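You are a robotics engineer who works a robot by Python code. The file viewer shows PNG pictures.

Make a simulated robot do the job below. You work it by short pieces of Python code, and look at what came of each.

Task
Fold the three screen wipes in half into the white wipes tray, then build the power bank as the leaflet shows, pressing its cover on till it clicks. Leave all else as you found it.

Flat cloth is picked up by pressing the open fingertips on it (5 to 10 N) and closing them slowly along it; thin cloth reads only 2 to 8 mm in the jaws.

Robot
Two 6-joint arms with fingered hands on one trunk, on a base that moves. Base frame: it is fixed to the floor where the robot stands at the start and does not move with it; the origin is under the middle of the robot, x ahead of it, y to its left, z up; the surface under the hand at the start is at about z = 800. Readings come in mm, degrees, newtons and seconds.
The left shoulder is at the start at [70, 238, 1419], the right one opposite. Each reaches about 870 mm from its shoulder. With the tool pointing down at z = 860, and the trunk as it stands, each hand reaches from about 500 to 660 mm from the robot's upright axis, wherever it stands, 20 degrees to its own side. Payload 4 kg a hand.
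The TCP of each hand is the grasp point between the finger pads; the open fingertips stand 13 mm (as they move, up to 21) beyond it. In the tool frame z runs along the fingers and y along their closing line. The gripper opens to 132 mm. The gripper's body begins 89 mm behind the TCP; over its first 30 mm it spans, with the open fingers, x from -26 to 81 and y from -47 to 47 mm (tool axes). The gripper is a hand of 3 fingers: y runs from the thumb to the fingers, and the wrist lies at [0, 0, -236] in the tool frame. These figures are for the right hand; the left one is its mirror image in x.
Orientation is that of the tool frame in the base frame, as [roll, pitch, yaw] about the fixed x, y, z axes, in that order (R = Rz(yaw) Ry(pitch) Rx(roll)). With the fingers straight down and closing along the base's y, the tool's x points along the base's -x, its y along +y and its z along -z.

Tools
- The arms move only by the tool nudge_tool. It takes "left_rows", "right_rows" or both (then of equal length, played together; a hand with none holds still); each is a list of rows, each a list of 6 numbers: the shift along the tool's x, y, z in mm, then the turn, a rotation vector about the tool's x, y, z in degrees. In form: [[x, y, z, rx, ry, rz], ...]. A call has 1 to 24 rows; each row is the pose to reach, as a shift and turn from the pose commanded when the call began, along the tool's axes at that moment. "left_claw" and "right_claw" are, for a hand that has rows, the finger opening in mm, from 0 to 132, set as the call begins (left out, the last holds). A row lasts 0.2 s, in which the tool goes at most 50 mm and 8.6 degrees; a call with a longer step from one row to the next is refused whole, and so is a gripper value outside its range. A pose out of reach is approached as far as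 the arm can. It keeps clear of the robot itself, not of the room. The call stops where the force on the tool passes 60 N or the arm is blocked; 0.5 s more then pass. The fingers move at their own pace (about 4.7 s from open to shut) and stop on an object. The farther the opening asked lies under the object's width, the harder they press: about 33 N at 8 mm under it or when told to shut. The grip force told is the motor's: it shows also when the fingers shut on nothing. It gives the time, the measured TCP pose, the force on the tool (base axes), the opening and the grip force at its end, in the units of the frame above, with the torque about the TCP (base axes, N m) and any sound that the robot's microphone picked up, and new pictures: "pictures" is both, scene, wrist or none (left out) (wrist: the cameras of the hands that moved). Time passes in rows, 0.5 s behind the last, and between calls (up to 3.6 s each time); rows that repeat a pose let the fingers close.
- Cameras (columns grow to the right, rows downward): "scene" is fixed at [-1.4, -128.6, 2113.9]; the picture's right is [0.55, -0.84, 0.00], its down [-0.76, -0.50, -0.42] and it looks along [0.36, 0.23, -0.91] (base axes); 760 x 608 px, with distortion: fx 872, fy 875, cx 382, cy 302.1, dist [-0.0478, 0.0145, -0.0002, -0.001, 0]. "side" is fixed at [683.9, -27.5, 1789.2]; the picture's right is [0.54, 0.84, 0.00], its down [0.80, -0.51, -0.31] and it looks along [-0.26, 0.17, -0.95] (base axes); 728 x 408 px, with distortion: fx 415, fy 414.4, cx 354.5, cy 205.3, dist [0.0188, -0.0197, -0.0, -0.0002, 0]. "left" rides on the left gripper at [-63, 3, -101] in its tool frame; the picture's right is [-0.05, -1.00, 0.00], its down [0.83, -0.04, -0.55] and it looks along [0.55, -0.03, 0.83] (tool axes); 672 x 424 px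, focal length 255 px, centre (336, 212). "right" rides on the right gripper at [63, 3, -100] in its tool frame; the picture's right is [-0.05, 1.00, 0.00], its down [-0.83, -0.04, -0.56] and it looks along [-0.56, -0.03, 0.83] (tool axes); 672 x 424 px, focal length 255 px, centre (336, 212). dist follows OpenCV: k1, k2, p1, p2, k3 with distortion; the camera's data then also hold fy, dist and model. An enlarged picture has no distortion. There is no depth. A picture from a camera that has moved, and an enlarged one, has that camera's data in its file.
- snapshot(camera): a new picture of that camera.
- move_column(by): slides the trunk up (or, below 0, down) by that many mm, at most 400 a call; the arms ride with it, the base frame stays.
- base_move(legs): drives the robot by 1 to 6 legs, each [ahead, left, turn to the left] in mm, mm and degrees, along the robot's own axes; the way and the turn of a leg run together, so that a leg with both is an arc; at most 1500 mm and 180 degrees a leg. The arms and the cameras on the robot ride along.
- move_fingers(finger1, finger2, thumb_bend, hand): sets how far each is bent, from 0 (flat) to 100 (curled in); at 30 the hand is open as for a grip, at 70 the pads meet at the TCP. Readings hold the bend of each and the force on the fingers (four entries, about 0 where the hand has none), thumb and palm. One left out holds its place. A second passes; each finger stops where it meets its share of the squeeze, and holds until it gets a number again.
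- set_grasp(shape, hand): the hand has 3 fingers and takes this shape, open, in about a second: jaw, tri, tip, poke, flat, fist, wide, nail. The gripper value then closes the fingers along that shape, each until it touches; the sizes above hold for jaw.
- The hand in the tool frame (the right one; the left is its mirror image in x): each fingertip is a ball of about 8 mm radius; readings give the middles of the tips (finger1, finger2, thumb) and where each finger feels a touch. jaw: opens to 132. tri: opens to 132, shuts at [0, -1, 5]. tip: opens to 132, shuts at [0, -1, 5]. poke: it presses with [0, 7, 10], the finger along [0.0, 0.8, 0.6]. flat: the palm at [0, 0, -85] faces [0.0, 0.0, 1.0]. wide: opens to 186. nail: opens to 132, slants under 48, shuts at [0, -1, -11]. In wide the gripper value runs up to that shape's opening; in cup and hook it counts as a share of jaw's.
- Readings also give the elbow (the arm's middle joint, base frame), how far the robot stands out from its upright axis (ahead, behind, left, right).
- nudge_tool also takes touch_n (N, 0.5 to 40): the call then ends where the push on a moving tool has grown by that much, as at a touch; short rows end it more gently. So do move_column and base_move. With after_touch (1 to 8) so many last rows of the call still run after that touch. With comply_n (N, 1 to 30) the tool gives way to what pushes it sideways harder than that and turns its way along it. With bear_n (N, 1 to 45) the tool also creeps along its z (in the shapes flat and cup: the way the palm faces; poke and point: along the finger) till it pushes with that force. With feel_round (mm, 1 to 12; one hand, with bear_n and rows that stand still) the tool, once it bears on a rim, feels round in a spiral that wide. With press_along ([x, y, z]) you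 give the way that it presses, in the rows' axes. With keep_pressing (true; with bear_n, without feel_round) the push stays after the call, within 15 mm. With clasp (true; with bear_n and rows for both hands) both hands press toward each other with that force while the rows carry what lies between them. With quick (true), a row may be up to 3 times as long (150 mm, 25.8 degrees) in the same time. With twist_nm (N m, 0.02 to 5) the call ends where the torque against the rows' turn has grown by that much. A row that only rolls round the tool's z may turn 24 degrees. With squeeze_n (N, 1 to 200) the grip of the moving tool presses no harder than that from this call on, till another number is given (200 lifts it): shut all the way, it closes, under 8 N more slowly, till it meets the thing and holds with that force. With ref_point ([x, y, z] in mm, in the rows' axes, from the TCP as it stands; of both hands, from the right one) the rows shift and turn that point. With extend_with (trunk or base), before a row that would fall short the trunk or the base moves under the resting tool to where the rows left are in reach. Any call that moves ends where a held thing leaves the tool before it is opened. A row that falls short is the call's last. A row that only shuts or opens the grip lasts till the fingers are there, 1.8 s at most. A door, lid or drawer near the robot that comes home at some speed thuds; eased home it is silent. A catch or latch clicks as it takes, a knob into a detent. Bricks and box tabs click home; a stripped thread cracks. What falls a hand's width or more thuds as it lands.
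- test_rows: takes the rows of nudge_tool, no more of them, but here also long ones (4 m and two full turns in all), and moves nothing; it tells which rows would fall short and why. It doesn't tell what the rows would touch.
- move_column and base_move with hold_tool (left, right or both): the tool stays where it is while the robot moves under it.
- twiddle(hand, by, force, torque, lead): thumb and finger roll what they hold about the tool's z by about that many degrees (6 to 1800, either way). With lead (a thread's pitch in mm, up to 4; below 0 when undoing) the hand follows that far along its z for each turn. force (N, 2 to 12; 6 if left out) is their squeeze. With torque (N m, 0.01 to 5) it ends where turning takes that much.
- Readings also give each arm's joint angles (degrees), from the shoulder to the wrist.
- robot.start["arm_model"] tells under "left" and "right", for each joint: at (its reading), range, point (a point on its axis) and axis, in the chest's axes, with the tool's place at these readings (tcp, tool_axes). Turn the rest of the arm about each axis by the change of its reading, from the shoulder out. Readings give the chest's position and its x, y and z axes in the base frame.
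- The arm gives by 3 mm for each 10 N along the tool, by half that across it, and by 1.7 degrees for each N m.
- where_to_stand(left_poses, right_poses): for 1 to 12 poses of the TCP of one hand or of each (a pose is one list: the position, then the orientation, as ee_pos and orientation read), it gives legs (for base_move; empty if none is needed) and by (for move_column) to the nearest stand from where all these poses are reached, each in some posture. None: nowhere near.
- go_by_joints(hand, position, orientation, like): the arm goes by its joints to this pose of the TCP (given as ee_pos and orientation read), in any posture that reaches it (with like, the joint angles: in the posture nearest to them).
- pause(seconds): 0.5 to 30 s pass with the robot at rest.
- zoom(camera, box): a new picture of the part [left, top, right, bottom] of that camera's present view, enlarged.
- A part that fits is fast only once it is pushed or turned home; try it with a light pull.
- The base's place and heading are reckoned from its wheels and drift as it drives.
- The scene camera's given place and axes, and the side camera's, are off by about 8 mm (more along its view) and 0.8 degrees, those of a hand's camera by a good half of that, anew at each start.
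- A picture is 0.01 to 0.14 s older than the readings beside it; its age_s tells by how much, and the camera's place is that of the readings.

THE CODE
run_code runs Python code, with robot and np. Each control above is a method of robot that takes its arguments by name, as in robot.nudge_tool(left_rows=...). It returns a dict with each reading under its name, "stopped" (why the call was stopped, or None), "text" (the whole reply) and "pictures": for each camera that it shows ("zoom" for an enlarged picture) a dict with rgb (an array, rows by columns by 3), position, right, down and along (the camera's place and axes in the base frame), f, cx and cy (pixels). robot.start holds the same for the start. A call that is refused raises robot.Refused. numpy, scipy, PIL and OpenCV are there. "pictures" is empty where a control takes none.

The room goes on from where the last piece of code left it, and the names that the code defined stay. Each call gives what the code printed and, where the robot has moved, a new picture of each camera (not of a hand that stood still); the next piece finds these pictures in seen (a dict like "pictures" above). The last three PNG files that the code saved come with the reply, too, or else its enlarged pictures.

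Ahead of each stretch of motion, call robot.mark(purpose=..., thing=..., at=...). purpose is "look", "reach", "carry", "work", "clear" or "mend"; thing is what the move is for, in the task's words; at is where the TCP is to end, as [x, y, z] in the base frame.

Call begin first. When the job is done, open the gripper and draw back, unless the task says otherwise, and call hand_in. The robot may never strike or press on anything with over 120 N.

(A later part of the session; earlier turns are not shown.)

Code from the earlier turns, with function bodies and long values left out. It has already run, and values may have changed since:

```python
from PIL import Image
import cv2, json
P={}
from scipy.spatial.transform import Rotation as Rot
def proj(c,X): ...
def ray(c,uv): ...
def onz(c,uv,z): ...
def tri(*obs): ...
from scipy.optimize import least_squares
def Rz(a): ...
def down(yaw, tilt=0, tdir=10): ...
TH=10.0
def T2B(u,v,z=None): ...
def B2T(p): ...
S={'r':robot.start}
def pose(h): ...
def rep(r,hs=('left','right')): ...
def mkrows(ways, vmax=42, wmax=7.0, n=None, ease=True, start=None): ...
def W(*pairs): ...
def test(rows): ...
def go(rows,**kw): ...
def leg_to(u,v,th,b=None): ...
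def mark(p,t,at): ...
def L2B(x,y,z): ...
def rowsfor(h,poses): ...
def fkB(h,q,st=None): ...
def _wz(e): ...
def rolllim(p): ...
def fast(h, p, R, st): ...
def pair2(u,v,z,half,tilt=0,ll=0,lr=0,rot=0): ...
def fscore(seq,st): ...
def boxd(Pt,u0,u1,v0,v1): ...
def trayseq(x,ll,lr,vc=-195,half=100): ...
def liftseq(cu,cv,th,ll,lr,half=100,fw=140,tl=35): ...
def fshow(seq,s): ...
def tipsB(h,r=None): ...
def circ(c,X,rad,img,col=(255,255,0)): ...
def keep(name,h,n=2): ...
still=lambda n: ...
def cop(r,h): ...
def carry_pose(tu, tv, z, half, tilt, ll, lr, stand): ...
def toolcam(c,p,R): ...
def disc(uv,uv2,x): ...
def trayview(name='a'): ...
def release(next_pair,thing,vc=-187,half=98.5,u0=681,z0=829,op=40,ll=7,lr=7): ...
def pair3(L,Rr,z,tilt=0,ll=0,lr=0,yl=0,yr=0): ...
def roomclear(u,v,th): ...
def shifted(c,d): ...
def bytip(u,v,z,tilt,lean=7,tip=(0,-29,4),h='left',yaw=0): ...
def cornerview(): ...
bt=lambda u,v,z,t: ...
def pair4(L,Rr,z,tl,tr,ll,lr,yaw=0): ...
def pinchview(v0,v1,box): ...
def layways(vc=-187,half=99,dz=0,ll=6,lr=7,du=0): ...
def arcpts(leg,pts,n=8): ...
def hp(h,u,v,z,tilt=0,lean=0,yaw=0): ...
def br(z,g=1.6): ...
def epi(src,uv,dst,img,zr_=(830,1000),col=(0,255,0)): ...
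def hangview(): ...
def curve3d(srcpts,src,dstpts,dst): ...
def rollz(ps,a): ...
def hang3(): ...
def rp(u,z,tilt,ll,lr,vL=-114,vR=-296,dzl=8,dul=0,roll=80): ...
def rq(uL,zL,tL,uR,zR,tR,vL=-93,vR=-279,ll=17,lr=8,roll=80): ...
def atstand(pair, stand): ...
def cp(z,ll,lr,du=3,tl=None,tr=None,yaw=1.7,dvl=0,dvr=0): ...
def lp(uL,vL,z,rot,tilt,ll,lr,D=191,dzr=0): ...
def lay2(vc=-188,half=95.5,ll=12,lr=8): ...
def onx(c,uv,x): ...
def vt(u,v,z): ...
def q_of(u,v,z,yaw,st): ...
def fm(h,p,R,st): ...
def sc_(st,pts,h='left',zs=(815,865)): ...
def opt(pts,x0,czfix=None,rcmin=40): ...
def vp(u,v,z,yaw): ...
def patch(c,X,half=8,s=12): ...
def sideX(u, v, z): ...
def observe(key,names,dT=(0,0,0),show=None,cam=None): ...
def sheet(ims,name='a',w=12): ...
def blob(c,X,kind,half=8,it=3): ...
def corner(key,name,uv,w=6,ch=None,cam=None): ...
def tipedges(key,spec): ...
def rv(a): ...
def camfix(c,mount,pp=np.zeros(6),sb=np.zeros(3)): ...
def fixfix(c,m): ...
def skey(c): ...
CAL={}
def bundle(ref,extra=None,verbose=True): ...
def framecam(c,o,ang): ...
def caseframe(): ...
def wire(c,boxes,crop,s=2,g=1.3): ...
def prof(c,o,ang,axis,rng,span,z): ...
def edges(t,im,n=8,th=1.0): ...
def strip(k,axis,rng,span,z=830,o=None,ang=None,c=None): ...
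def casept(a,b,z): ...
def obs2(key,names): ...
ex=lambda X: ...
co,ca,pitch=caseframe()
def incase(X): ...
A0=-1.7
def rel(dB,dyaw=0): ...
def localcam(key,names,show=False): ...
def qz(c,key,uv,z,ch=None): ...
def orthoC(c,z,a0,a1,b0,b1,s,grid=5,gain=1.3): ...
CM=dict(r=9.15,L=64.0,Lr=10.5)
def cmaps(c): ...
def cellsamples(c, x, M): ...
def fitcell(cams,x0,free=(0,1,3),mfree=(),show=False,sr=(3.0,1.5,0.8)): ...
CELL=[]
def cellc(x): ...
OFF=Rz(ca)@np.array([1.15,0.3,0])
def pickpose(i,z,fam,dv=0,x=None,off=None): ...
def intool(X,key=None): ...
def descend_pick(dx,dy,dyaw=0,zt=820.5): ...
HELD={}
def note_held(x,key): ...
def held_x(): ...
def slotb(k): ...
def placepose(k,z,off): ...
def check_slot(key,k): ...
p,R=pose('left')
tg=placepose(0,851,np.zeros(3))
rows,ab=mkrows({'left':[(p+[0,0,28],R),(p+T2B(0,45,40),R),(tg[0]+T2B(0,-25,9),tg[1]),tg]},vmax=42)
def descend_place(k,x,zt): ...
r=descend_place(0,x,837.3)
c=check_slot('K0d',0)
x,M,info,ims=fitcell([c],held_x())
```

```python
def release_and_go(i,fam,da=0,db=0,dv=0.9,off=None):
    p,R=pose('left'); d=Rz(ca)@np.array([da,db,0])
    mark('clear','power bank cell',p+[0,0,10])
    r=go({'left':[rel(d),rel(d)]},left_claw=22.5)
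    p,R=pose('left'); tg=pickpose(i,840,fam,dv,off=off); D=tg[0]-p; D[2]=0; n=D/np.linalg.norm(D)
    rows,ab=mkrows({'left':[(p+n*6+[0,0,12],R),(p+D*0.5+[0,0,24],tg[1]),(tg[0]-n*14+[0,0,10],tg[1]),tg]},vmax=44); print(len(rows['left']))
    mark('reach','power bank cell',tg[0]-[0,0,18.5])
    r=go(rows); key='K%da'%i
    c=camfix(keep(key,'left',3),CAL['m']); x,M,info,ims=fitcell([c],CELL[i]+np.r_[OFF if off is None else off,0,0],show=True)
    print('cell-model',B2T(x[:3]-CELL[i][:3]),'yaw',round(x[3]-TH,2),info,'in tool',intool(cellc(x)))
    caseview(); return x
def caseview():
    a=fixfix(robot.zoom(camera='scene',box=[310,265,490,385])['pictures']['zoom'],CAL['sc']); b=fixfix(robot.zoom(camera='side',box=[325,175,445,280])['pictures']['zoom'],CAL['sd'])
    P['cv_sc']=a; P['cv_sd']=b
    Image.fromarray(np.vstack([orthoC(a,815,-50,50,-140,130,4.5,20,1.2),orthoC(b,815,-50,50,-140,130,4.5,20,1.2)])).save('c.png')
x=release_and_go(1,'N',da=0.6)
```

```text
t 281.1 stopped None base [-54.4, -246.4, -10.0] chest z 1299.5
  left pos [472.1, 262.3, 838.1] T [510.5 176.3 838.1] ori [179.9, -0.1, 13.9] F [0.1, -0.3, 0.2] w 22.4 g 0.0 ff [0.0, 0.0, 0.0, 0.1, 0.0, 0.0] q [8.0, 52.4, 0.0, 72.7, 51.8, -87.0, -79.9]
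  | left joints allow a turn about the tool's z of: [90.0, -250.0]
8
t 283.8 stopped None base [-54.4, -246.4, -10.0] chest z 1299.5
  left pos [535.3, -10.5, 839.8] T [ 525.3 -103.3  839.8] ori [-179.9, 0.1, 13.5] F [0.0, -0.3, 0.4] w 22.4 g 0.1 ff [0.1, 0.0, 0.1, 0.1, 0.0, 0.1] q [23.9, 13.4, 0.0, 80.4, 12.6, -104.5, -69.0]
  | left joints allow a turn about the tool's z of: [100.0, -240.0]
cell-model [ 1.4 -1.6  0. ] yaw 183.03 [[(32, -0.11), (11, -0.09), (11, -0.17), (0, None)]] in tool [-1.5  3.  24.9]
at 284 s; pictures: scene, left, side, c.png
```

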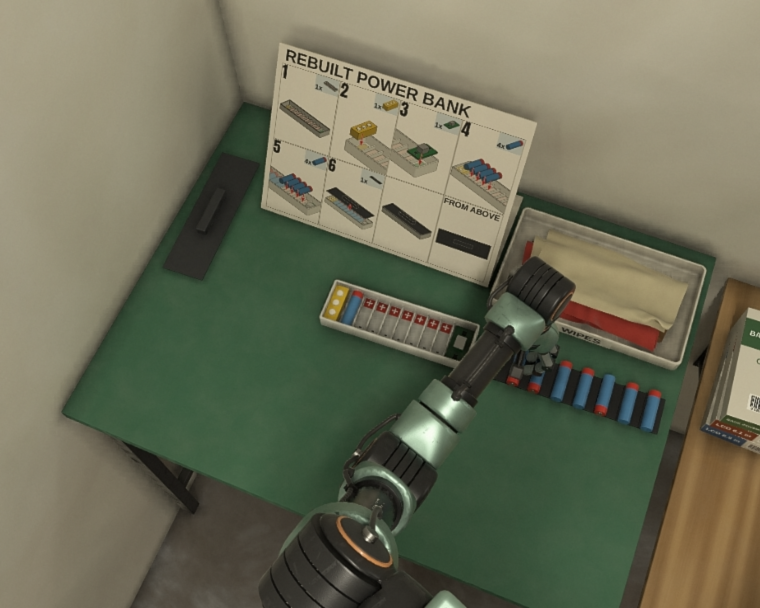

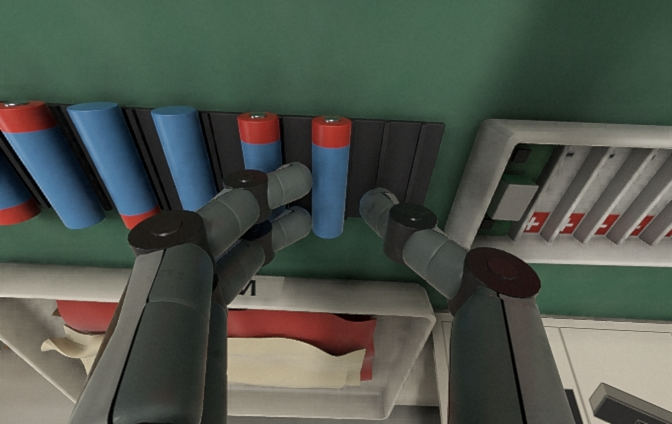

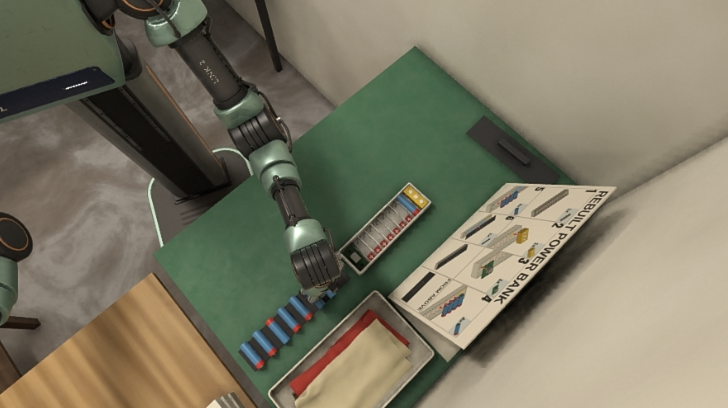

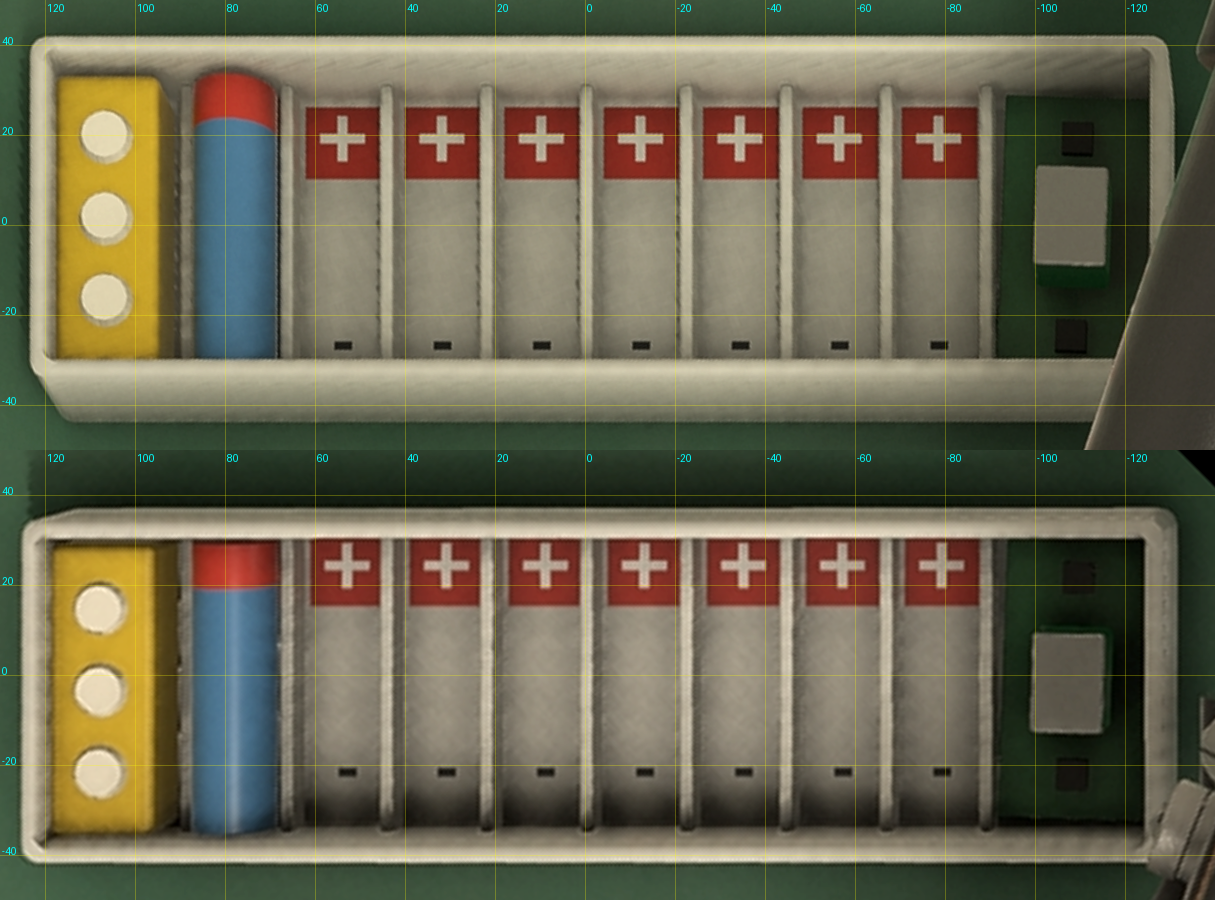

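```python
def pick(i,x,ywant,z1=823.6,z2=821.7):
    t=intool(cellc(x)); r=descend_pick(t[0],t[1]-ywant,zt=z1)
    dz=pose('left')[0][2]-z2
    if dz>4.5: print('too high'); return None
    r=go({'left':[[0,0,dz*0.3,0,0,0],[0,0,dz,0,0,0],[0,0,dz,0,0,0]]},left_claw=6,squeeze_n=10); print(r['left_fingertips'])
    if not(11<r['left_gripper_width']<19 and r['left_grip_force']>6): return None
    key='K%db'%i; c=camfix(keep(key,'left',3),CAL['m'])
    x2,M,info,ims=fitcell([c],x); print('held at',intool(cellc(x2)),round(x2[3]-TH,2),info); note_held(x2,key); return x2
def carry(k,off,zpre=851):
    p,R=pose('left'); sag=0.3*S['r']['left_wrist_force'][2]; up=np.array([0,0,sag+0.5]); tg=placepose(k,zpre,off); tg=(tg[0]+up,tg[1]); D=tg[0]-p; D[2]=0; n=D/np.linalg.norm(D)
    y0=np.degrees(np.arctan2(R[1,1],R[0,1])); y1=np.degrees(np.arctan2(tg[1][1,1],tg[1][0,1]))
    if abs(y1-y0)<90:
        rows,ab=mkrows({'left':[(p+[0,0,28]+up,R),(p+n*45+[0,0,40]+up,R),(tg[0]-n*25+[0,0,9],tg[1]),tg]},vmax=44)
    else:
        N=22; s=np.linspace(0,1,N+1)[1:]; e=np.clip((s*N-0)/(N-1),0,1); e=e*e*(3-2*e); ps=[(p+[0,0,13]+up,R),(p+[0,0,30]+up,R)]
        for j in range(N):
            z=np.interp(s[j],[0,0.15,0.8,1],[p[2]+30+up[2],863,862,tg[0][2]]); ps.append((np.r_[(p+D*e[j])[:2],z],down(y0+(y1-y0)*s[j])))
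        rows={'left':rowsfor('left',ps)}
    t=robot.test_rows(left_rows=rows['left']); print(len(rows['left']),t['text'][:60])
    if 'every row' not in t['text']: print(t['text']); return None
    mark('carry','power bank cell',tg[0]-[0,0,14])
    r=go(rows); key='S%dc'%k; keep(key,'left',3); return key
def measure(key,names):
    c=localcam(key,names); x,M,info,ims=fitcell([c],held_x()); print('cell',incase(cellc(x)),round(x[3]-ca,2),info)
    Image.fromarray(br({'rgb':c['rgb'][250:850,550:1500]},1.3)).save('a.png'); return x
x2=pick(1,x,0.9)
if x2 is not None:
    key=carry(1,np.zeros(3))
    if key: Image.fromarray(cv2.resize(br(P[key],1.3),None,fx=0.7,fy=0.7,interpolation=cv2.INTER_AREA)).save('b.png')
```

```text
t 285.1 stopped None base [-54.4, -246.4, -10.0] chest z 1299.5
  left pos [534.5, -12.4, 823.6] T [ 524.2 -105.   823.6] ori [-180.0, 0.0, 13.5] F [0.0, 0.1, 1.4] w 22.4 g 0.0 ff [0.6, 0.6, 0.0, 0.1, 0.1, 0.0] q [23.4, 12.8, 0.0, 78.4, 12.0, -101.9, -69.3]
  | left joints allow a turn about the tool's z of: [100.0, -240.0]
t 286.5 stopped None base [-54.4, -246.4, -10.0] chest z 1299.5
  left pos [534.9, -13.0, 822.9] T [ 524.5 -105.7  822.9] ori [-179.9, 0.0, 13.5] F [-0.1, -0.2, 2.8] w 13.2 g 10.0 ff [4.5, 4.6, 0.1, 0.1, 9.5, 0.0] q [23.5, 12.7, 0.0, 78.1, 11.8, -101.7, -69.4]
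  | left joints allow a turn about the tool's z of: [100.0, -240.0]
[[-11.8, 13.3, 5.5], [12.0, 14.0, 4.1], [-0.2, -13.7, 4.0]]
held at [-0.1 -0.9  8. ] 182.36 [[(18, -0.05), (11, -0.1), (11, -0.26), (0, None)]]
24 left hand would fall short: row 24 (row 24: joint 6 at its e
left hand would fall short: row 24 (row 24: joint 6 at its end (1 is at the shoulder); short by 2.0 mm and 83.0 degrees; another posture of the arm reaches the last pose; with extend_with the robot looks for a place from which the rows are in reach)
left fingertips at the last pose, as now bent (base frame): [[484.0, 259.0, 846.0], [461.0, 253.0, 846.0], [480.0, 229.0, 847.0]]
at 287 s; pictures: scene, left, side, 1115_zoom.png, 1116_zoom.png, 1117_zoom.png
```

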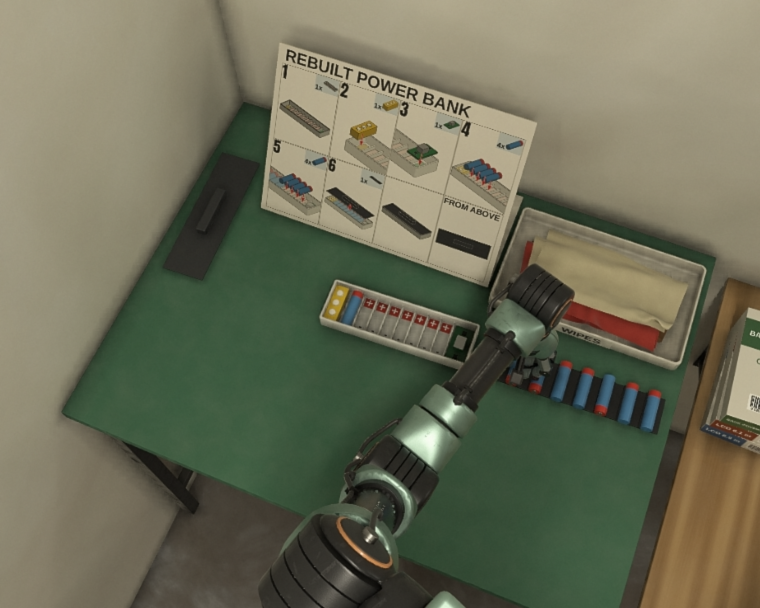

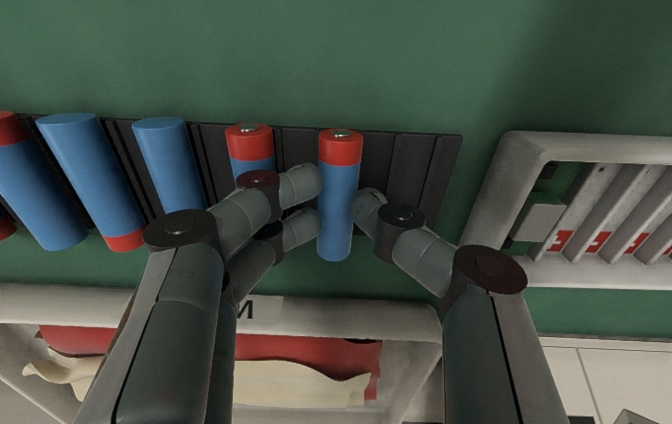

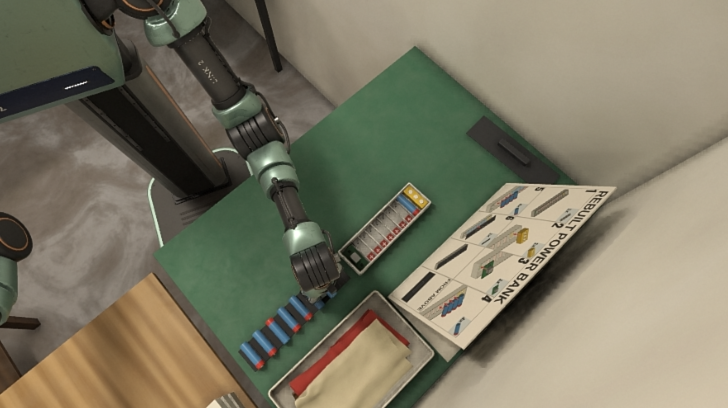

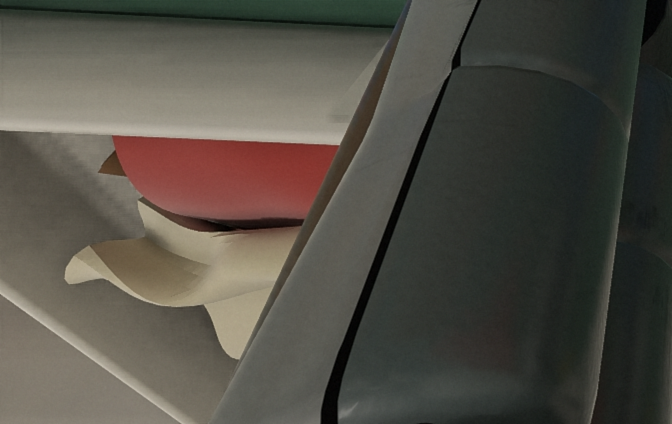

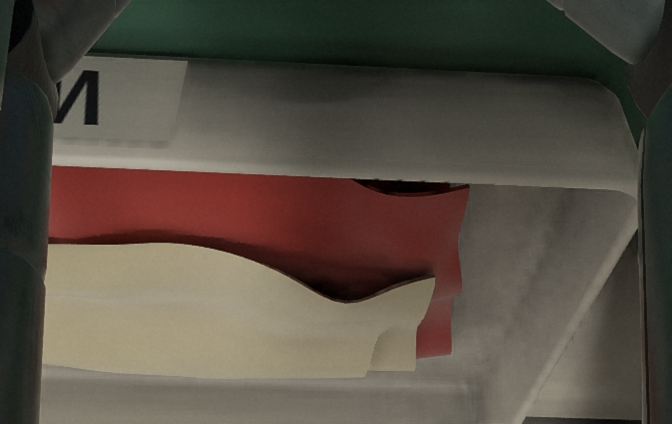

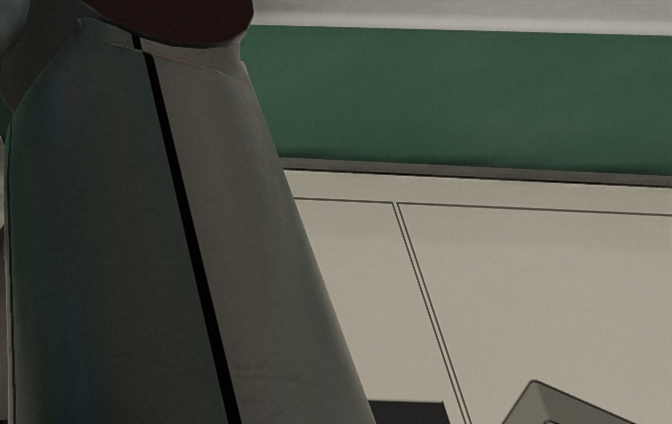

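```python
import inspect
print(pose('left')[0],B2T(pose('left')[0]),S['r']['left_joints'] if 'left_joints' in S['r'] else [k for k in S['r']])
print(HELD,OFF)
print(list(CAL['X'].keys()))
```

```text
[534.9 -13.  822.9] [ 524.5 -105.7  822.9] ['stopped', 'text', 't', 'left_ee_pos', 'left_orientation', 'left_wrist_force', 'left_moment', 'left_gripper_width', 'left_grip_force', 'left_shape', 'left_bend', 'left_finger forces', 'left_fingertips', 'left_joint angles', 'left_elbow', 'right_ee_pos', 'right_orientation', 'right_wrist_force', 'right_moment', 'right_gripper_width', 'right_grip_force', 'right_shape', 'right_bend', 'right_finger forces', 'right_fingertips', 'right_joint angles', 'right_elbow', 'trunk travel left (down, up)', 'robot x, y, heading', 'stands out', 'chest position', 'chest axes', 'pictures', 'arm_model', "left joints allow a turn about the tool's z of", "right joints allow a turn about the tool's z of", 'left_mean force', 'right_mean force', 'right_touch', 'left_touch', 'stopped in row 1 (right hand)', 'right hand out of reach, approached as far as the arm can', 'stopped in row 5 (left hand)']
{'o': array([ 0.4, -0.9,  8. ]), 'd': array([-1., -0.,  0.])} [1.  0.6 0. ]
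['B', 'BNL', 'BNR', 'CFL', 'CNL', 'CNR', 'KNL', 'L0', 'L1', 'L2', 'M0', 'M1', 'M2', 'M3', 'M4', 'M5', 'M6', 'M7', 'P0', 'P1', 'P2', 'P3', 'P4', 'P5', 'P6', 'P7', 'RBL', 'RBR', 'RTL', 'RTR']
at 287 s; pictures: none, as the robot has not moved
```

```python
def carry(k,off,zpre=851):
    p,R=pose('left'); sag=0.3*S['r']['left_wrist_force'][2]; up=np.array([0,0,sag+0.5]); tg=placepose(k,zpre,off); tg=(tg[0]+up,tg[1]); D=tg[0]-p; D[2]=0; n=D/np.linalg.norm(D)
    y0=np.degrees(np.arctan2(R[1,1],R[0,1])); y1=np.degrees(np.arctan2(tg[1][1,1],tg[1][0,1]))
    if abs(y1-y0)<90:
        rows,ab=mkrows({'left':[(p+[0,0,28]+up,R),(p+n*45+[0,0,40]+up,R),(tg[0]-n*25+[0,0,9],tg[1]),tg]},vmax=44)
    else:
        N=22; s=np.linspace(0,1,N+1)[1:]; e=np.clip((s*N-0)/(N-1),0,1); e=e*e*(3-2*e); ps=[(p+[0,0,13]+up,0),(p+[0,0,30]+up,0)]
        for j in range(N):
            z=np.interp(s[j],[0,0.15,0.8,1],[p[2]+30+up[2],863,862,tg[0][2]]); ps.append((np.r_[(p+D*e[j])[:2],z],(y1-y0)*s[j]))
        R0=down(y0)
        rows={'left':[[float(a) for a in R0.T@(q-p)]+[0,0,float(-y)] for q,y in ps]}
    t=robot.test_rows(left_rows=rows['left']); print(len(rows['left']),round(y0,1),round(y1,1),t['text'][:60])
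    if 'every row' not in t['text']: print(t['text']); return None
    mark('carry','power bank cell',tg[0]-[0,0,14])
    r=go(rows); key='S%dc'%k; keep(key,'left',3); return key
p,R=pose('left'); y0=np.degrees(np.arctan2(R[1,1],R[0,1])); print(y0,np.degrees(Rot.from_matrix(down(y0).T@R).magnitude()))
print(S['r']["left joints allow a turn about the tool's z of"],S['r']['left_joint angles'])
key=carry(1,np.zeros(3))
if key:
    Image.fromarray(br(P[key],1.2)).resize((1512,954)).save('a.png')
```

```text
-76.5 0.1000000000000008
[100.0, -240.0] [23.5, 12.7, 0.0, 78.1, 11.8, -101.7, -69.4]
24 -76.5 104.7 every row is in reach
left fingertips at the last pose, as n
t 287.9 stopped stopped in row 6 (left hand): the held thing left the tool; the commanded pose is now the measured one base [-54.4, -246.4, -10.0] chest z 1299.4
  left pos [531.5, 2.1, 861.4] T [523.8 -90.2 861.4] ori [180.0, 0.1, 38.4] F [-0.1, -0.4, 0.1] w 6.6 g 0.0 ff [0.0, 0.0, 0.0, 0.0, 0.1, 0.0] q [23.8, 16.0, 0.0, 84.0, 15.4, -108.0, -43.5]
  | left joints allow a turn about the tool's z of: [120.0, -210.0]
  | stopped in row 6 (left hand): the held thing left the tool; the commanded pose is now the measured one
at 288 s; pictures: scene, left, side, a.png
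```

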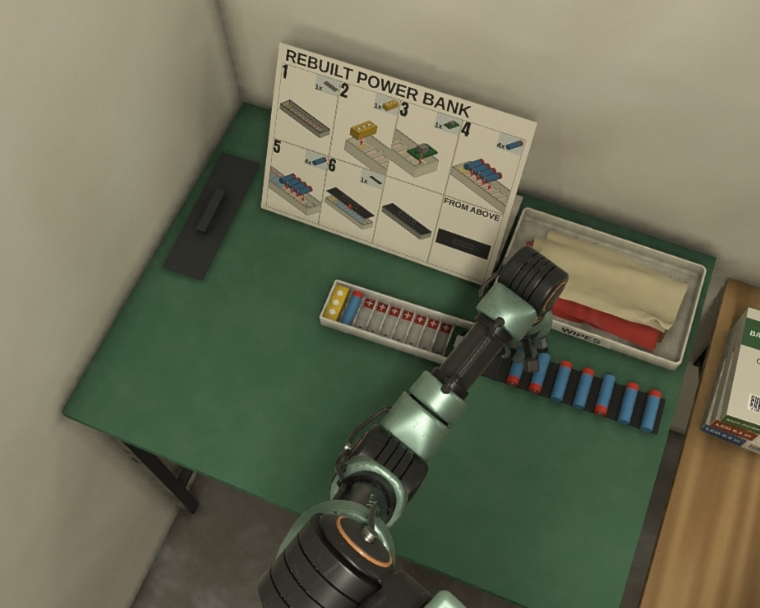

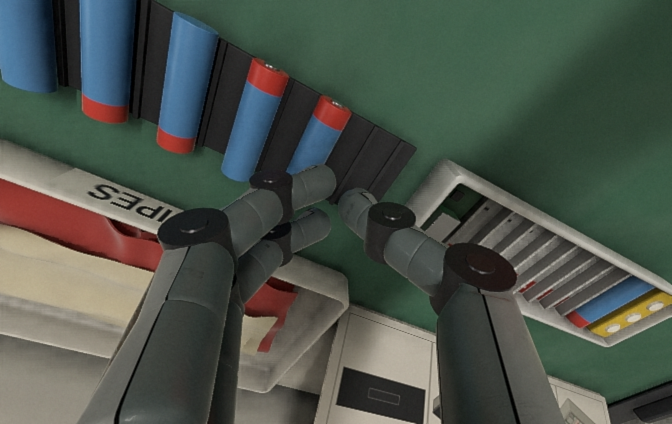

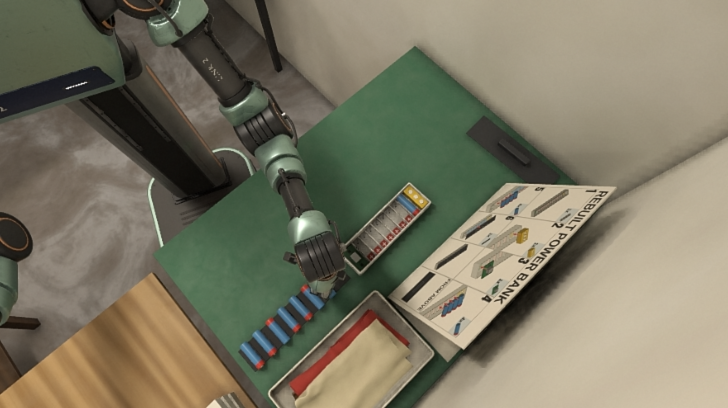

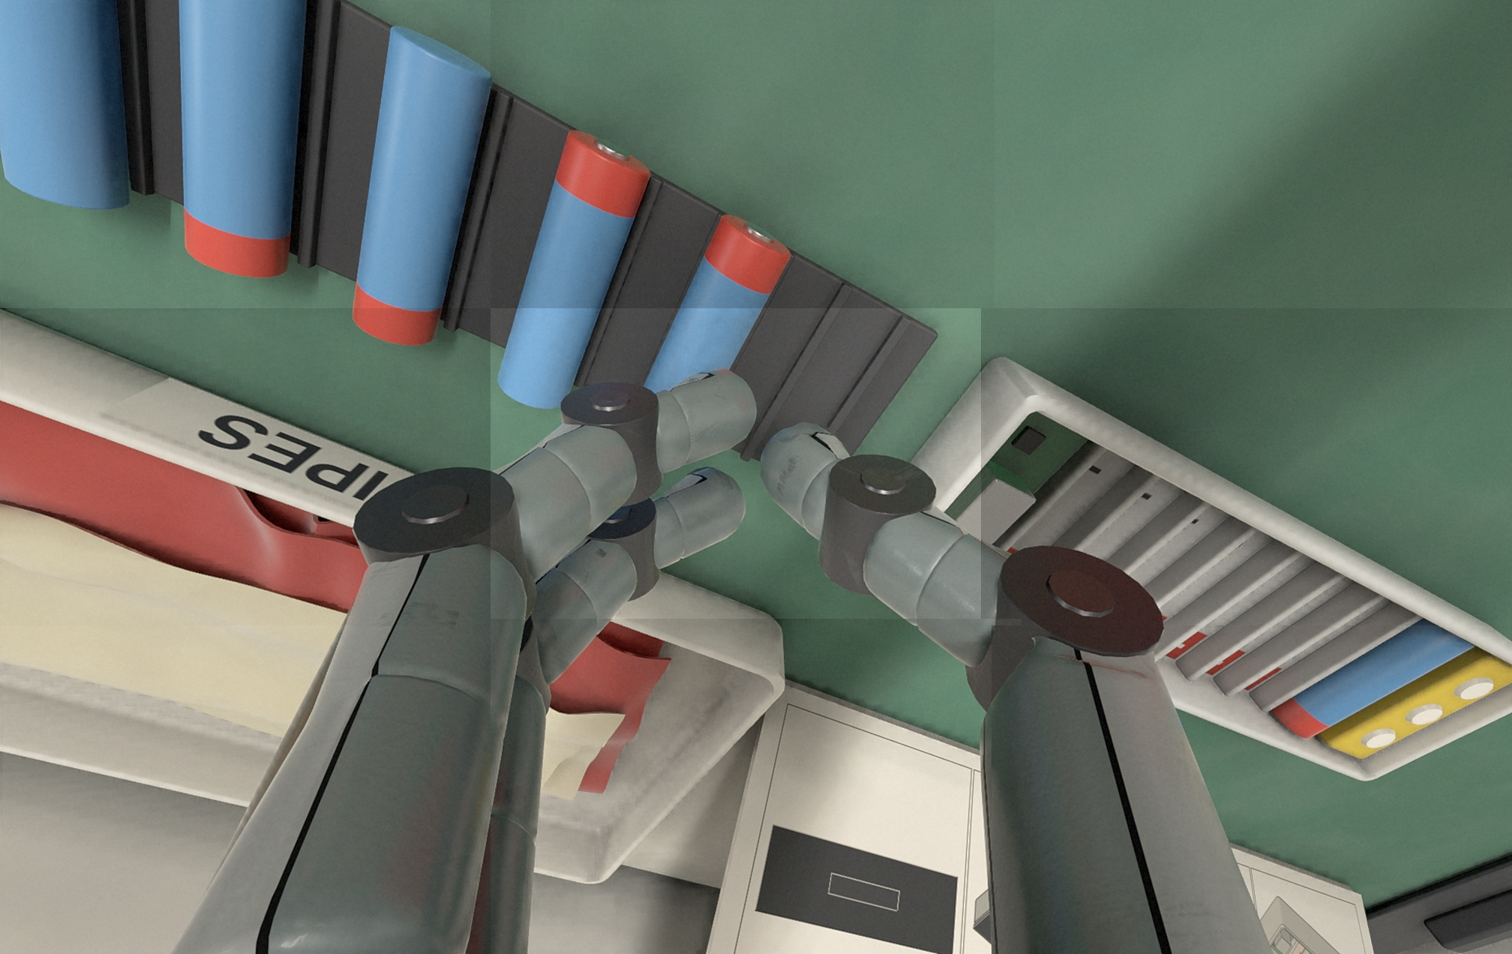

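```python
for k in P:
    if k[0] in 'KS' and 'tool' in P[k]:
        print(k,B2T(P[k]['tool'][0]).round(1),P[k]['tips'].round(1).tolist())
c=camfix(P['S1c'],CAL['m'])
for i in (1,2,3):
    x,M,info,ims=fitcell([c],CELL[i]+np.r_[OFF,0,0],show=True)
    print(i,B2T(x[:3]).round(1),B2T(x[:3]-CELL[i][:3]).round(2),round(x[3]-TH,2),info)
print(CM)
for i in range(8): print(i,B2T(CELL[i][:3]).round(1),CELL[i][3:]-[TH,0])
a=br({'rgb':P['K0b']['rgb'][350:950,650:1450]},1.3); b=br({'rgb':P['K1b']['rgb'][350:950,650:1450]},1.3)
Image.fromarray(np.hstack([a,b])).save('a.png')
print(S['r']['text'])
```

```text
K0a [521.2 -69.6 839.8] [[-11.8, 18.9, 4.6], [11.9, 18.8, 5.3], [0.0, -20.1, 4.2]]
K0b [522.  -69.7 821.9] [[-12.1, 14.1, 4.8], [11.9, 13.5, 3.9], [0.0, -14.5, 2.7]]
K0c [511.5 178.2 848.9] [[-12.1, 14.1, 4.8], [11.9, 13.5, 3.9], [0.0, -14.5, 2.7]]
K0d [509.8 176.5 837. ] [[-12.1, 14.1, 4.8], [11.9, 13.5, 3.9], [0.0, -14.5, 2.7]]
K1a [ 525.3 -103.3  839.8] [[-12.1, 18.5, 5.0], [12.0, 19.1, 5.9], [-0.6, -20.0, 3.9]]
K1b [ 524.5 -105.7  822.9] [[-11.8, 13.3, 5.5], [12.0, 14.0, 4.1], [-0.2, -13.7, 4.0]]
S1c [523.8 -90.2 861.4] [[-11.5, 9.5, 4.5], [12.4, 10.8, 2.7], [0.1, -9.4, 3.3]]
1 [ 524.1 -106.4  814.9] [ 1.  -1.7  0. ] 182.46 [[(19, -0.08), (11, 0.01), (0, None), (0, None)]]
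2 [ 525.9 -142.3  815.2] [ 0.8 -1.7  0. ] 183.39 [[(32, -0.25), (11, -0.06), (11, -0.11), (0, None)]]
3 [ 527.1 -178.4  815. ] [1.2 0.4 0. ] 3.15 [[(32, -0.18), (11, -0.24), (11, -0.01), (11, 0.19)]]
{'r': 9.3, 'L': 64.2, 'Lr': 10.5}
0 [520.  -70.9 815.1] [3.1 0. ]
1 [ 523.1 -104.8  814.9] [182.9   0. ]
2 [ 525.1 -140.6  815.2] [183.1   0. ]
3 [ 525.8 -178.8  815. ] [3.3 0. ]
4 [ 527.8 -214.8  814.9] [3. 0.]
5 [ 530.9 -248.8  814.4] [183.1   0. ]
6 [ 531.8 -286.8  814.8] [3.3 0. ]
7 [ 533.7 -322.8  814.7] [3. 0.]
t: 287.9
left_ee_pos: [531.5, 2.1, 861.4]
left_orientation: [180.0, 0.1, 38.4]
left_wrist_force: [-0.1, -0.4, 0.1]
left_moment: [0.06, -0.01, 0.0]
left_gripper_width: 6.6
left_grip_force: 0.0
left_shape: jaw
left_bend: [70.0, 69.0, 68.0]
left_finger forces: [0.0, 0.0, 0.0, 0.0, 0.1, 0.0]
left_fingertips: [[-11.5, 9.5, 4.5], [12.4, 10.8, 2.7], [0.1, -9.4, 3.3]]
left_joint angles: [23.8, 16.0, 0.0, 84.0, 15.4, -108.0, -43.5]
left_elbow: [222.0, 38.0, 1030.0]
right_ee_pos: [611.6, -485.9, 1002.6]
right_orientation: [150.5, -10.5, 89.0]
right_wrist_force: [-0.2, 1.0, 0.1]
right_moment: [-0.16, -0.03, -0.07]
right_gripper_width: 31.4
right_grip_force: 0.2
right_shape: jaw
right_bend: [61.0, 61.0, 60.0]
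right_finger forces: [0.0, 0.1, 0.0, 0.0, 0.0, 0.0]
right_fingertips: [[12.3, 23.7, 4.1], [-11.7, 23.4, 4.4], [-0.1, -23.5, 3.8]]
right_joint angles: [39.4, -8.3, 0.0, 80.6, 5.3, -91.2, -1.0]
right_elbow: [206.0, -484.0, 1074.0]
left joints allow a turn about the tool's z of: [120.0, -210.0]
trunk travel left (down, up): [-745.0, 195.0]
robot x, y, heading: [-54.4, -246.4, -10.0]
stands out: [740.0, 260.0, 390.0, 300.0]
chest position: [-48.2, -245.2, 1299.4]
chest axes: [[0.9854, -0.1704, -0.0029], [0.1704, 0.9854, -0.0008], [0.003, 0.0003, 1.0]]
stopped in row 6 (left hand): the held thing left the tool; the commanded pose is now the measured one
at 288 s; pictures: a.png
```

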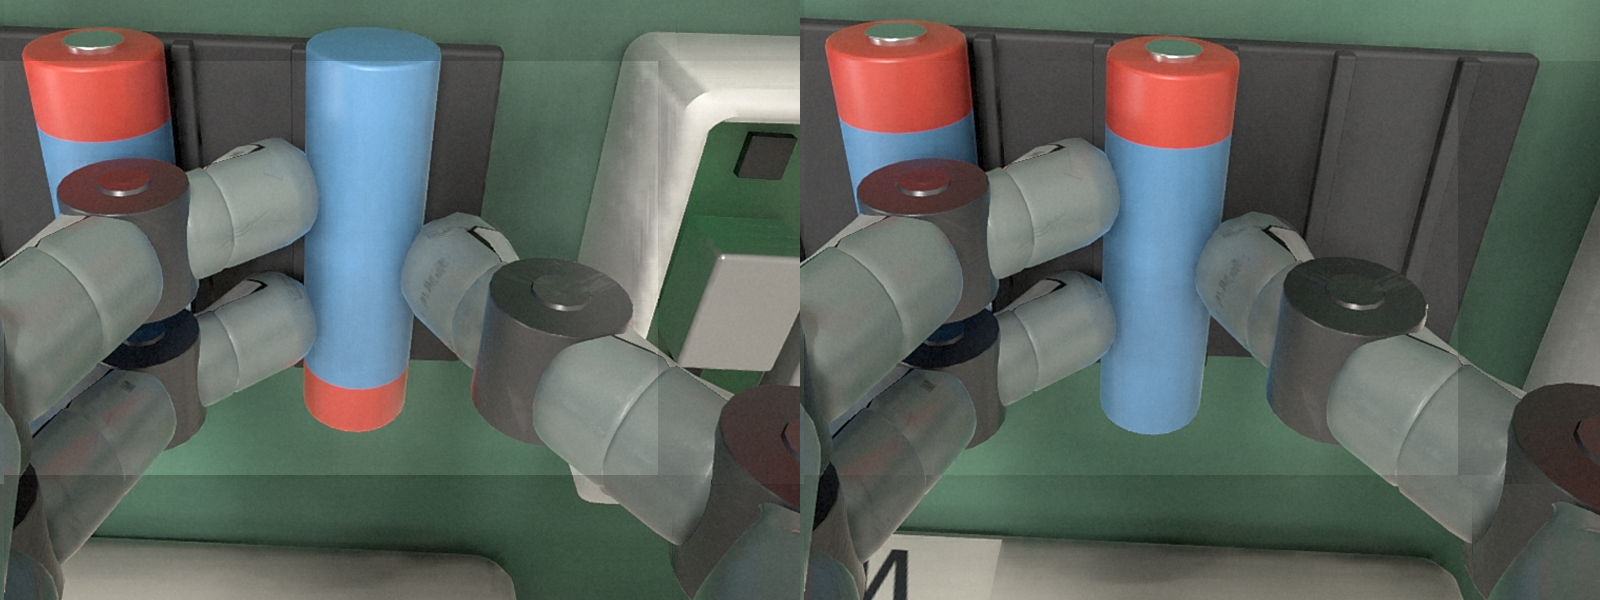

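```python
c1=camfix(P['K1b'],CAL['m']); c2=camfix(P['S1c'],CAL['m']); c0=camfix(P['K0b'],CAL['m'])
print(c1['rgb'].shape,c1['f'],c2['rgb'].shape)
def crop(c,x0,y0,x1,y1,k=4,g=2.2):
    im=cv2.resize(br({'rgb':c['rgb'][y0:y1,x0:x1]},g),None,fx=k,fy=k,interpolation=cv2.INTER_CUBIC).copy()
    for x in range((x0//20+1)*20,x1,20):
        cv2.line(im,(int((x-x0+.5)*k),0),(int((x-x0+.5)*k),10),(255,255,0),1); cv2.putText(im,str(x),(int((x-x0)*k)-15,24),0,0.45,(255,255,0),1)
    for y in range((y0//20+1)*20,y1,20):
        cv2.line(im,(0,int((y-y0+.5)*k)),(10,int((y-y0+.5)*k)),(255,255,0),1); cv2.putText(im,str(y),(12,int((y-y0+.5)*k)+4),0,0.45,(255,255,0),1)
    return im
Image.fromarray(crop(c1,1120,370,1420,520,5)).save('a.png')
Image.fromarray(crop(c2,1020,320,1280,640,4)).save('b.png')
```

```text
(1272, 2016, 3) 766.2 (1272, 2016, 3)
at 288 s; pictures: a.png, b.png
```

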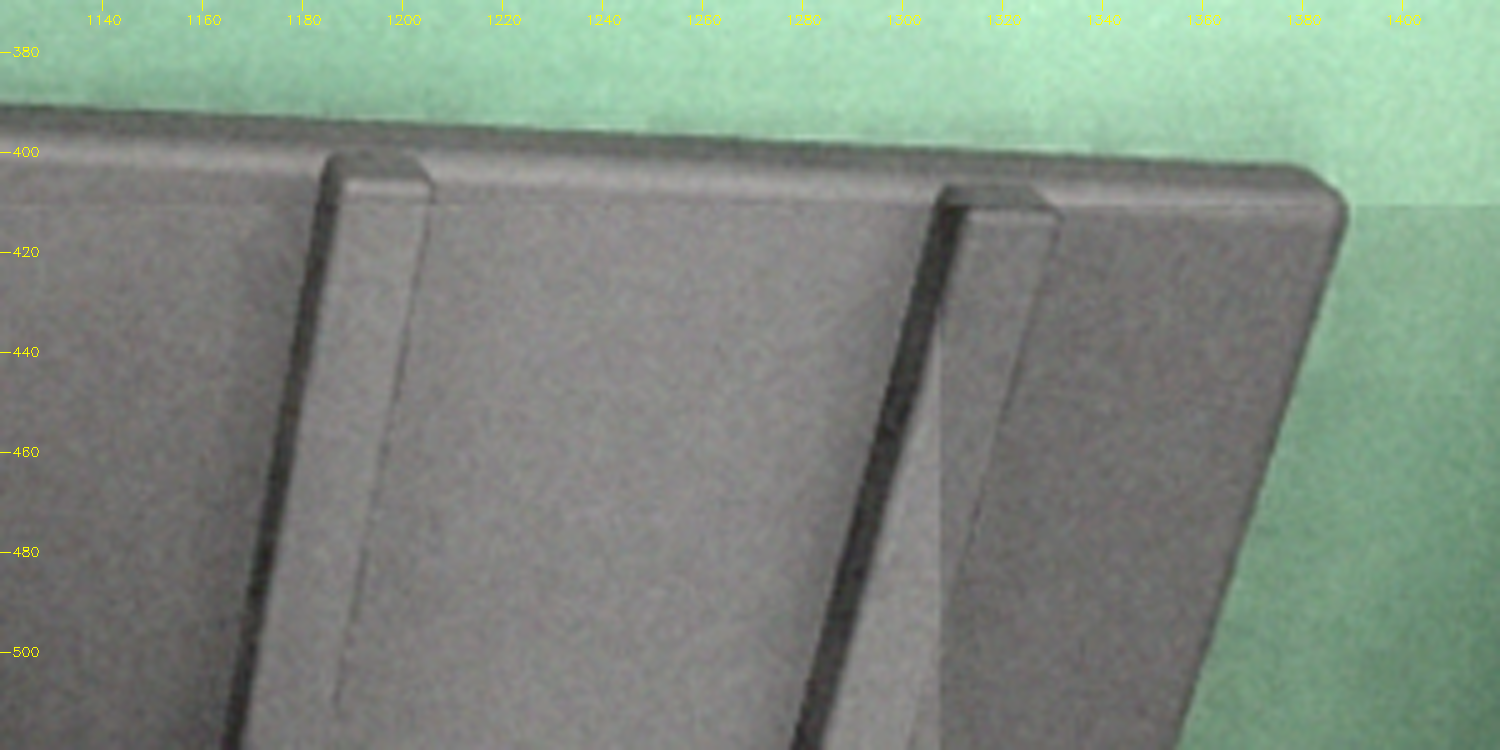

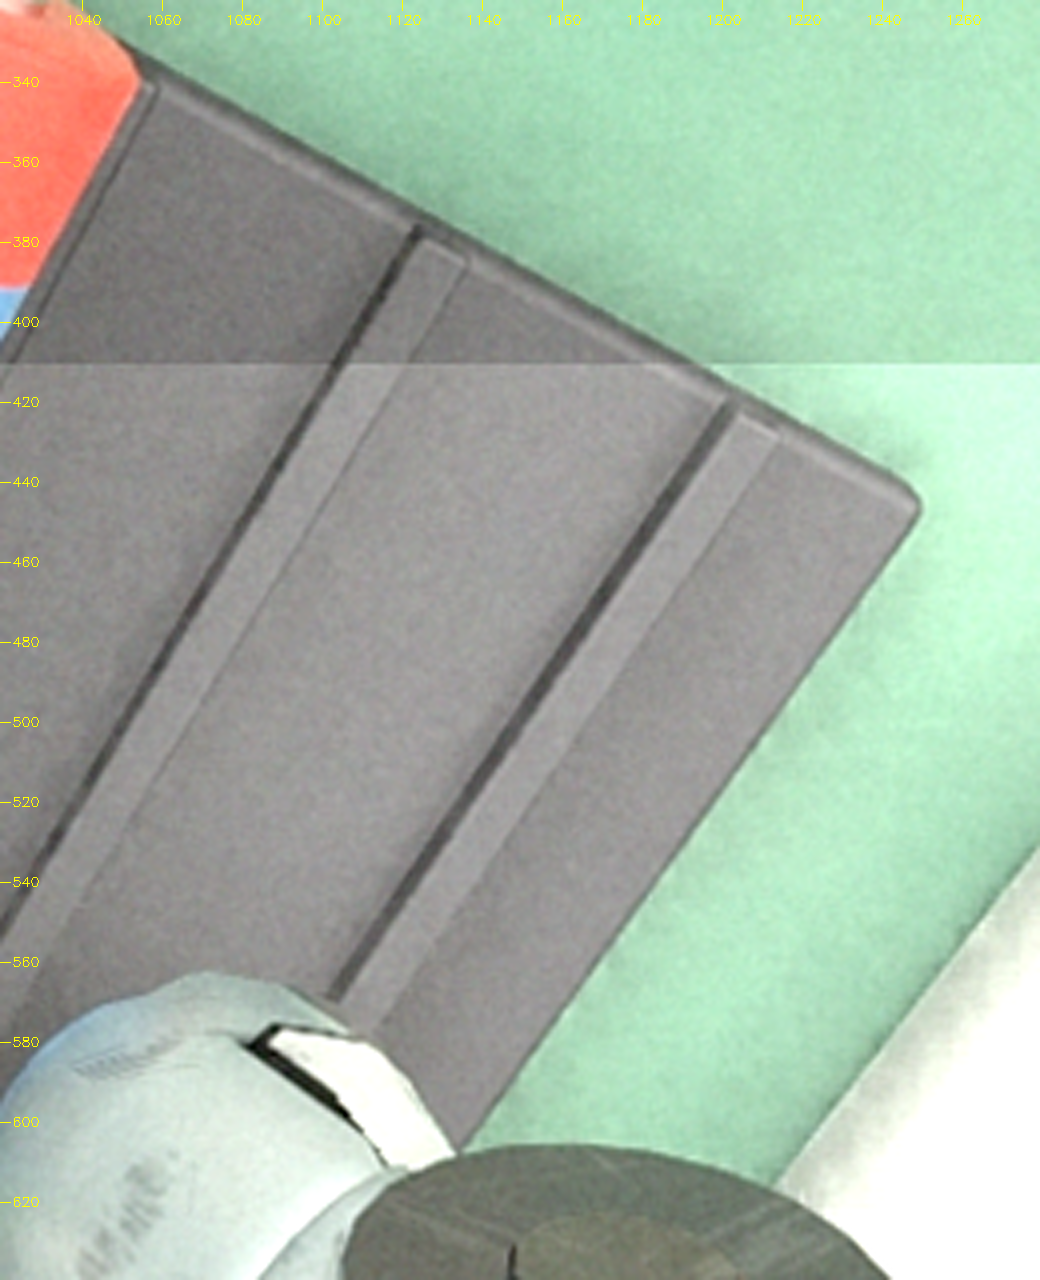

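```python
for a,b in [((1312.5,412),(1204,421)),((1331.5,412.5),(1214.5,427)),((1206,407.5),(1136.5,385)),((1188.5,407),(1126,379))]:
    X,e=tri((c1,a),(c2,b)); print(B2T(X).round(1),np.round(e,2))
for z in (808,809):
    T=[B2T(onz(c1,u,z)).round(1) for u in [(1188.5,407),(1206,407.5),(1312.5,412),(1331.5,412.5)]]; print(z,T)
top=onz(c1,(1312.5,412),808.5)
for h in (2,2.5,3,3.5,4): print(h,proj(c1,[top-[0,0,h]]).round(1))
# knuckles in tool frame
p,R=P['K1b']['tool']
def onx(c,uv,x):
    o,d=ray(c,uv); o=R.T@(o-p); d=R.T@d; return o+d*(x-o[0])/d[0]
Image.fromarray(crop(c1,620,440,1420,900,2,1.3)).save('a.png')
```

```text
[490.2 -65.9 814.8] [0. 0.]
[490.1 -63.2 814.6] [0.1 0.1]
[491.6 -80.4 813. ] [0.1 0.1]
[491.6 -83.  813.6] [0.1 0.1]
808 [array([493.2, -81.4, 808. ]), array([493. , -78.8, 808. ]), array([492.1, -62.9, 808. ]), array([491.8, -60.1, 808. ])]
809 [array([492.9, -81.7, 809. ]), array([492.7, -79.1, 809. ]), array([491.8, -63.4, 809. ]), array([491.6, -60.6, 809. ])]
2 [[1308.2  407.8]]
2.5 [[1307.1  406.7]]
3 [[1306.   405.7]]
3.5 [[1304.9  404.7]]
4 [[1303.9  403.7]]
at 288 s; pictures: a.png
```

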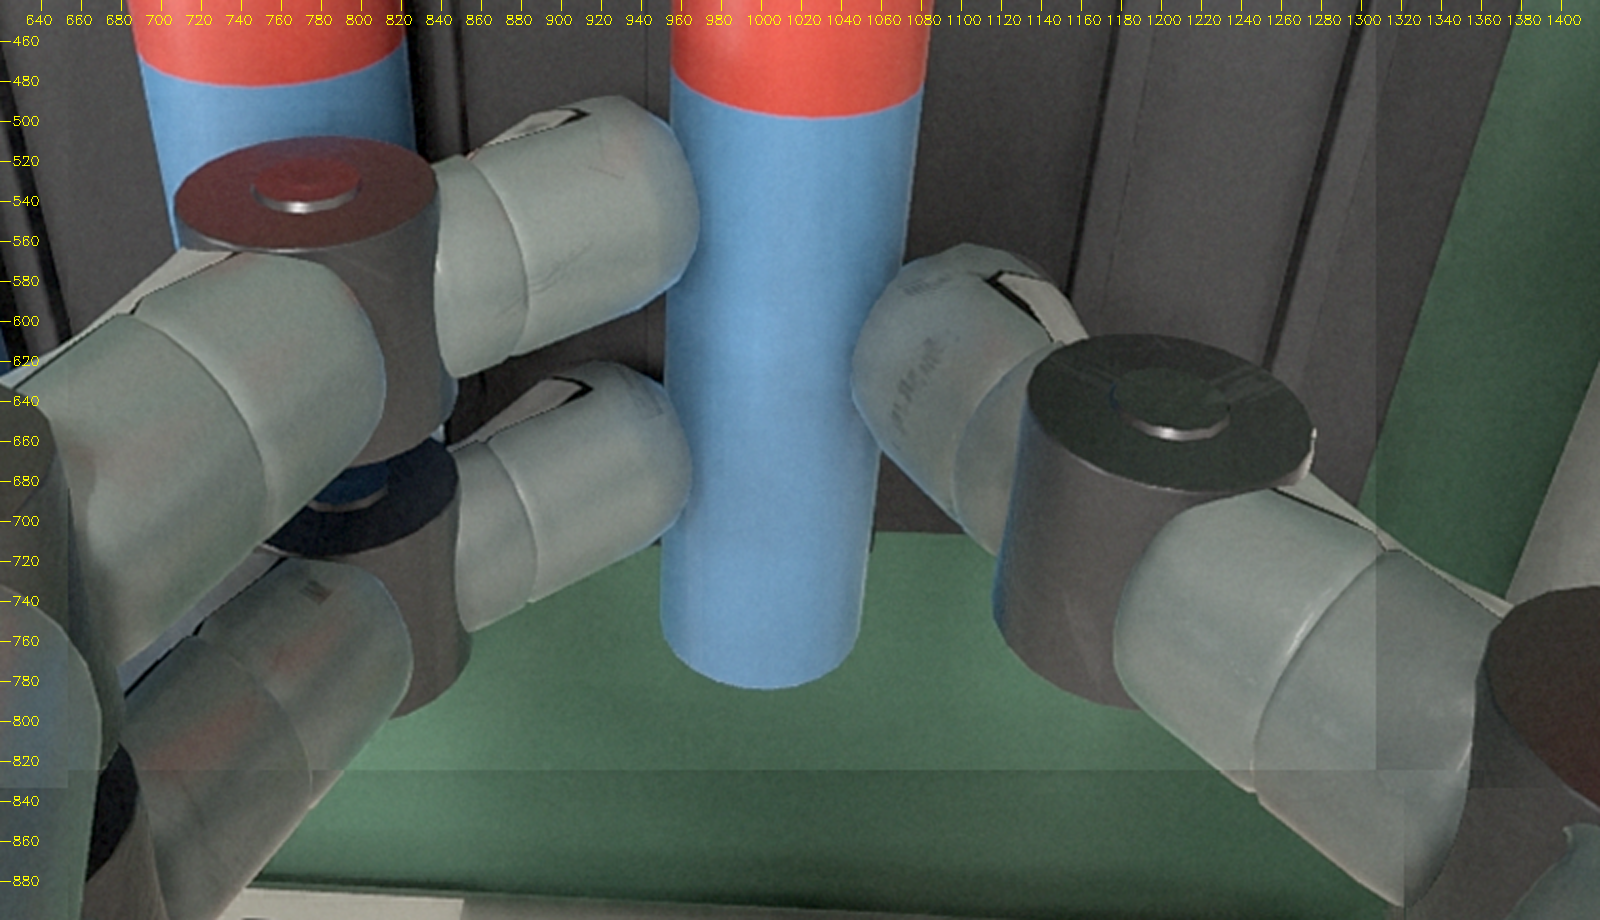

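```python
for x in (-19,-20.5,-22): print('f1 knuckle',x,onx(c1,(772,535),x).round(1), 'r',np.linalg.norm(onx(c1,(707,541),x)-onx(c1,(838,530),x))/2)
for x in (-7.5,-9,-10.5): print('th knuckle',x,onx(c1,(1205,646),x).round(1), 'r',np.linalg.norm(onx(c1,(1133,636),x)-onx(c1,(1276,657),x))/2)
for nm,uv,x in [('f1 inner',(969,548),-12),('f2 inner',(966,675),12),('th inner',(1045,625),0)]: print(nm,onx(c1,uv,x).round(1))
def ballfit(c,pts,r=None,x=None):
    rs=[ray(c,u) for u in pts]
    def f(q):
        X=p+R@np.array([x,q[0],q[1]]); return [np.linalg.norm(np.cross(X-o,d))-q[2] for o,d in rs]
    s=least_squares(f,[14*np.sign(1030-pts[0][0]),4,8]); return s.x.round(2),np.round(s.fun,2)
print(ballfit(c1,[(928,487),(952,500),(965,522),(969,548),(963,572),(948,588)],x=-12))
print(ballfit(c1,[(918,620),(948,631),(961,652),(966,675),(960,698),(948,711)],x=12))
print(ballfit(c1,[(1103,561),(1075,570),(1053,597),(1045,625),(1050,648),(1128,570)],x=0))
```

```text
f1 knuckle -19 [-19.   30.1 -10.4] r 7.986738514223374
f1 knuckle -20.5 [-20.5  29.1 -13.4] r 7.7177365874975425
f1 knuckle -22 [-22.   28.2 -16.3] r 7.448734660771716
th knuckle -7.5 [ -7.5 -26.3 -15.1] r 9.249505909458062
th knuckle -9 [ -9.  -25.5 -17.3] r 9.00190779380726
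th knuckle -10.5 [-10.5 -24.7 -19.5] r 8.754309678156456
f1 inner [-12.    5.6   1.6]
f2 inner [12.   5.8  2.9]
th inner [ 0.  -6.3  0.3]
(array([14. ,  2.5,  8.5]), array([-0. ,  0.1, -0.1, -0.1,  0.1, -0.1]))
(array([14.4,  3.2,  8.6]), array([-0. ,  0.2, -0.2, -0. ,  0.1, -0.1]))
(array([-15.4,   1.7,   9.1]), array([ 0.3,  0.1, -0.3, -0. ,  0.1, -0.3]))
at 288 s; pictures: none, as the robot has not moved
```

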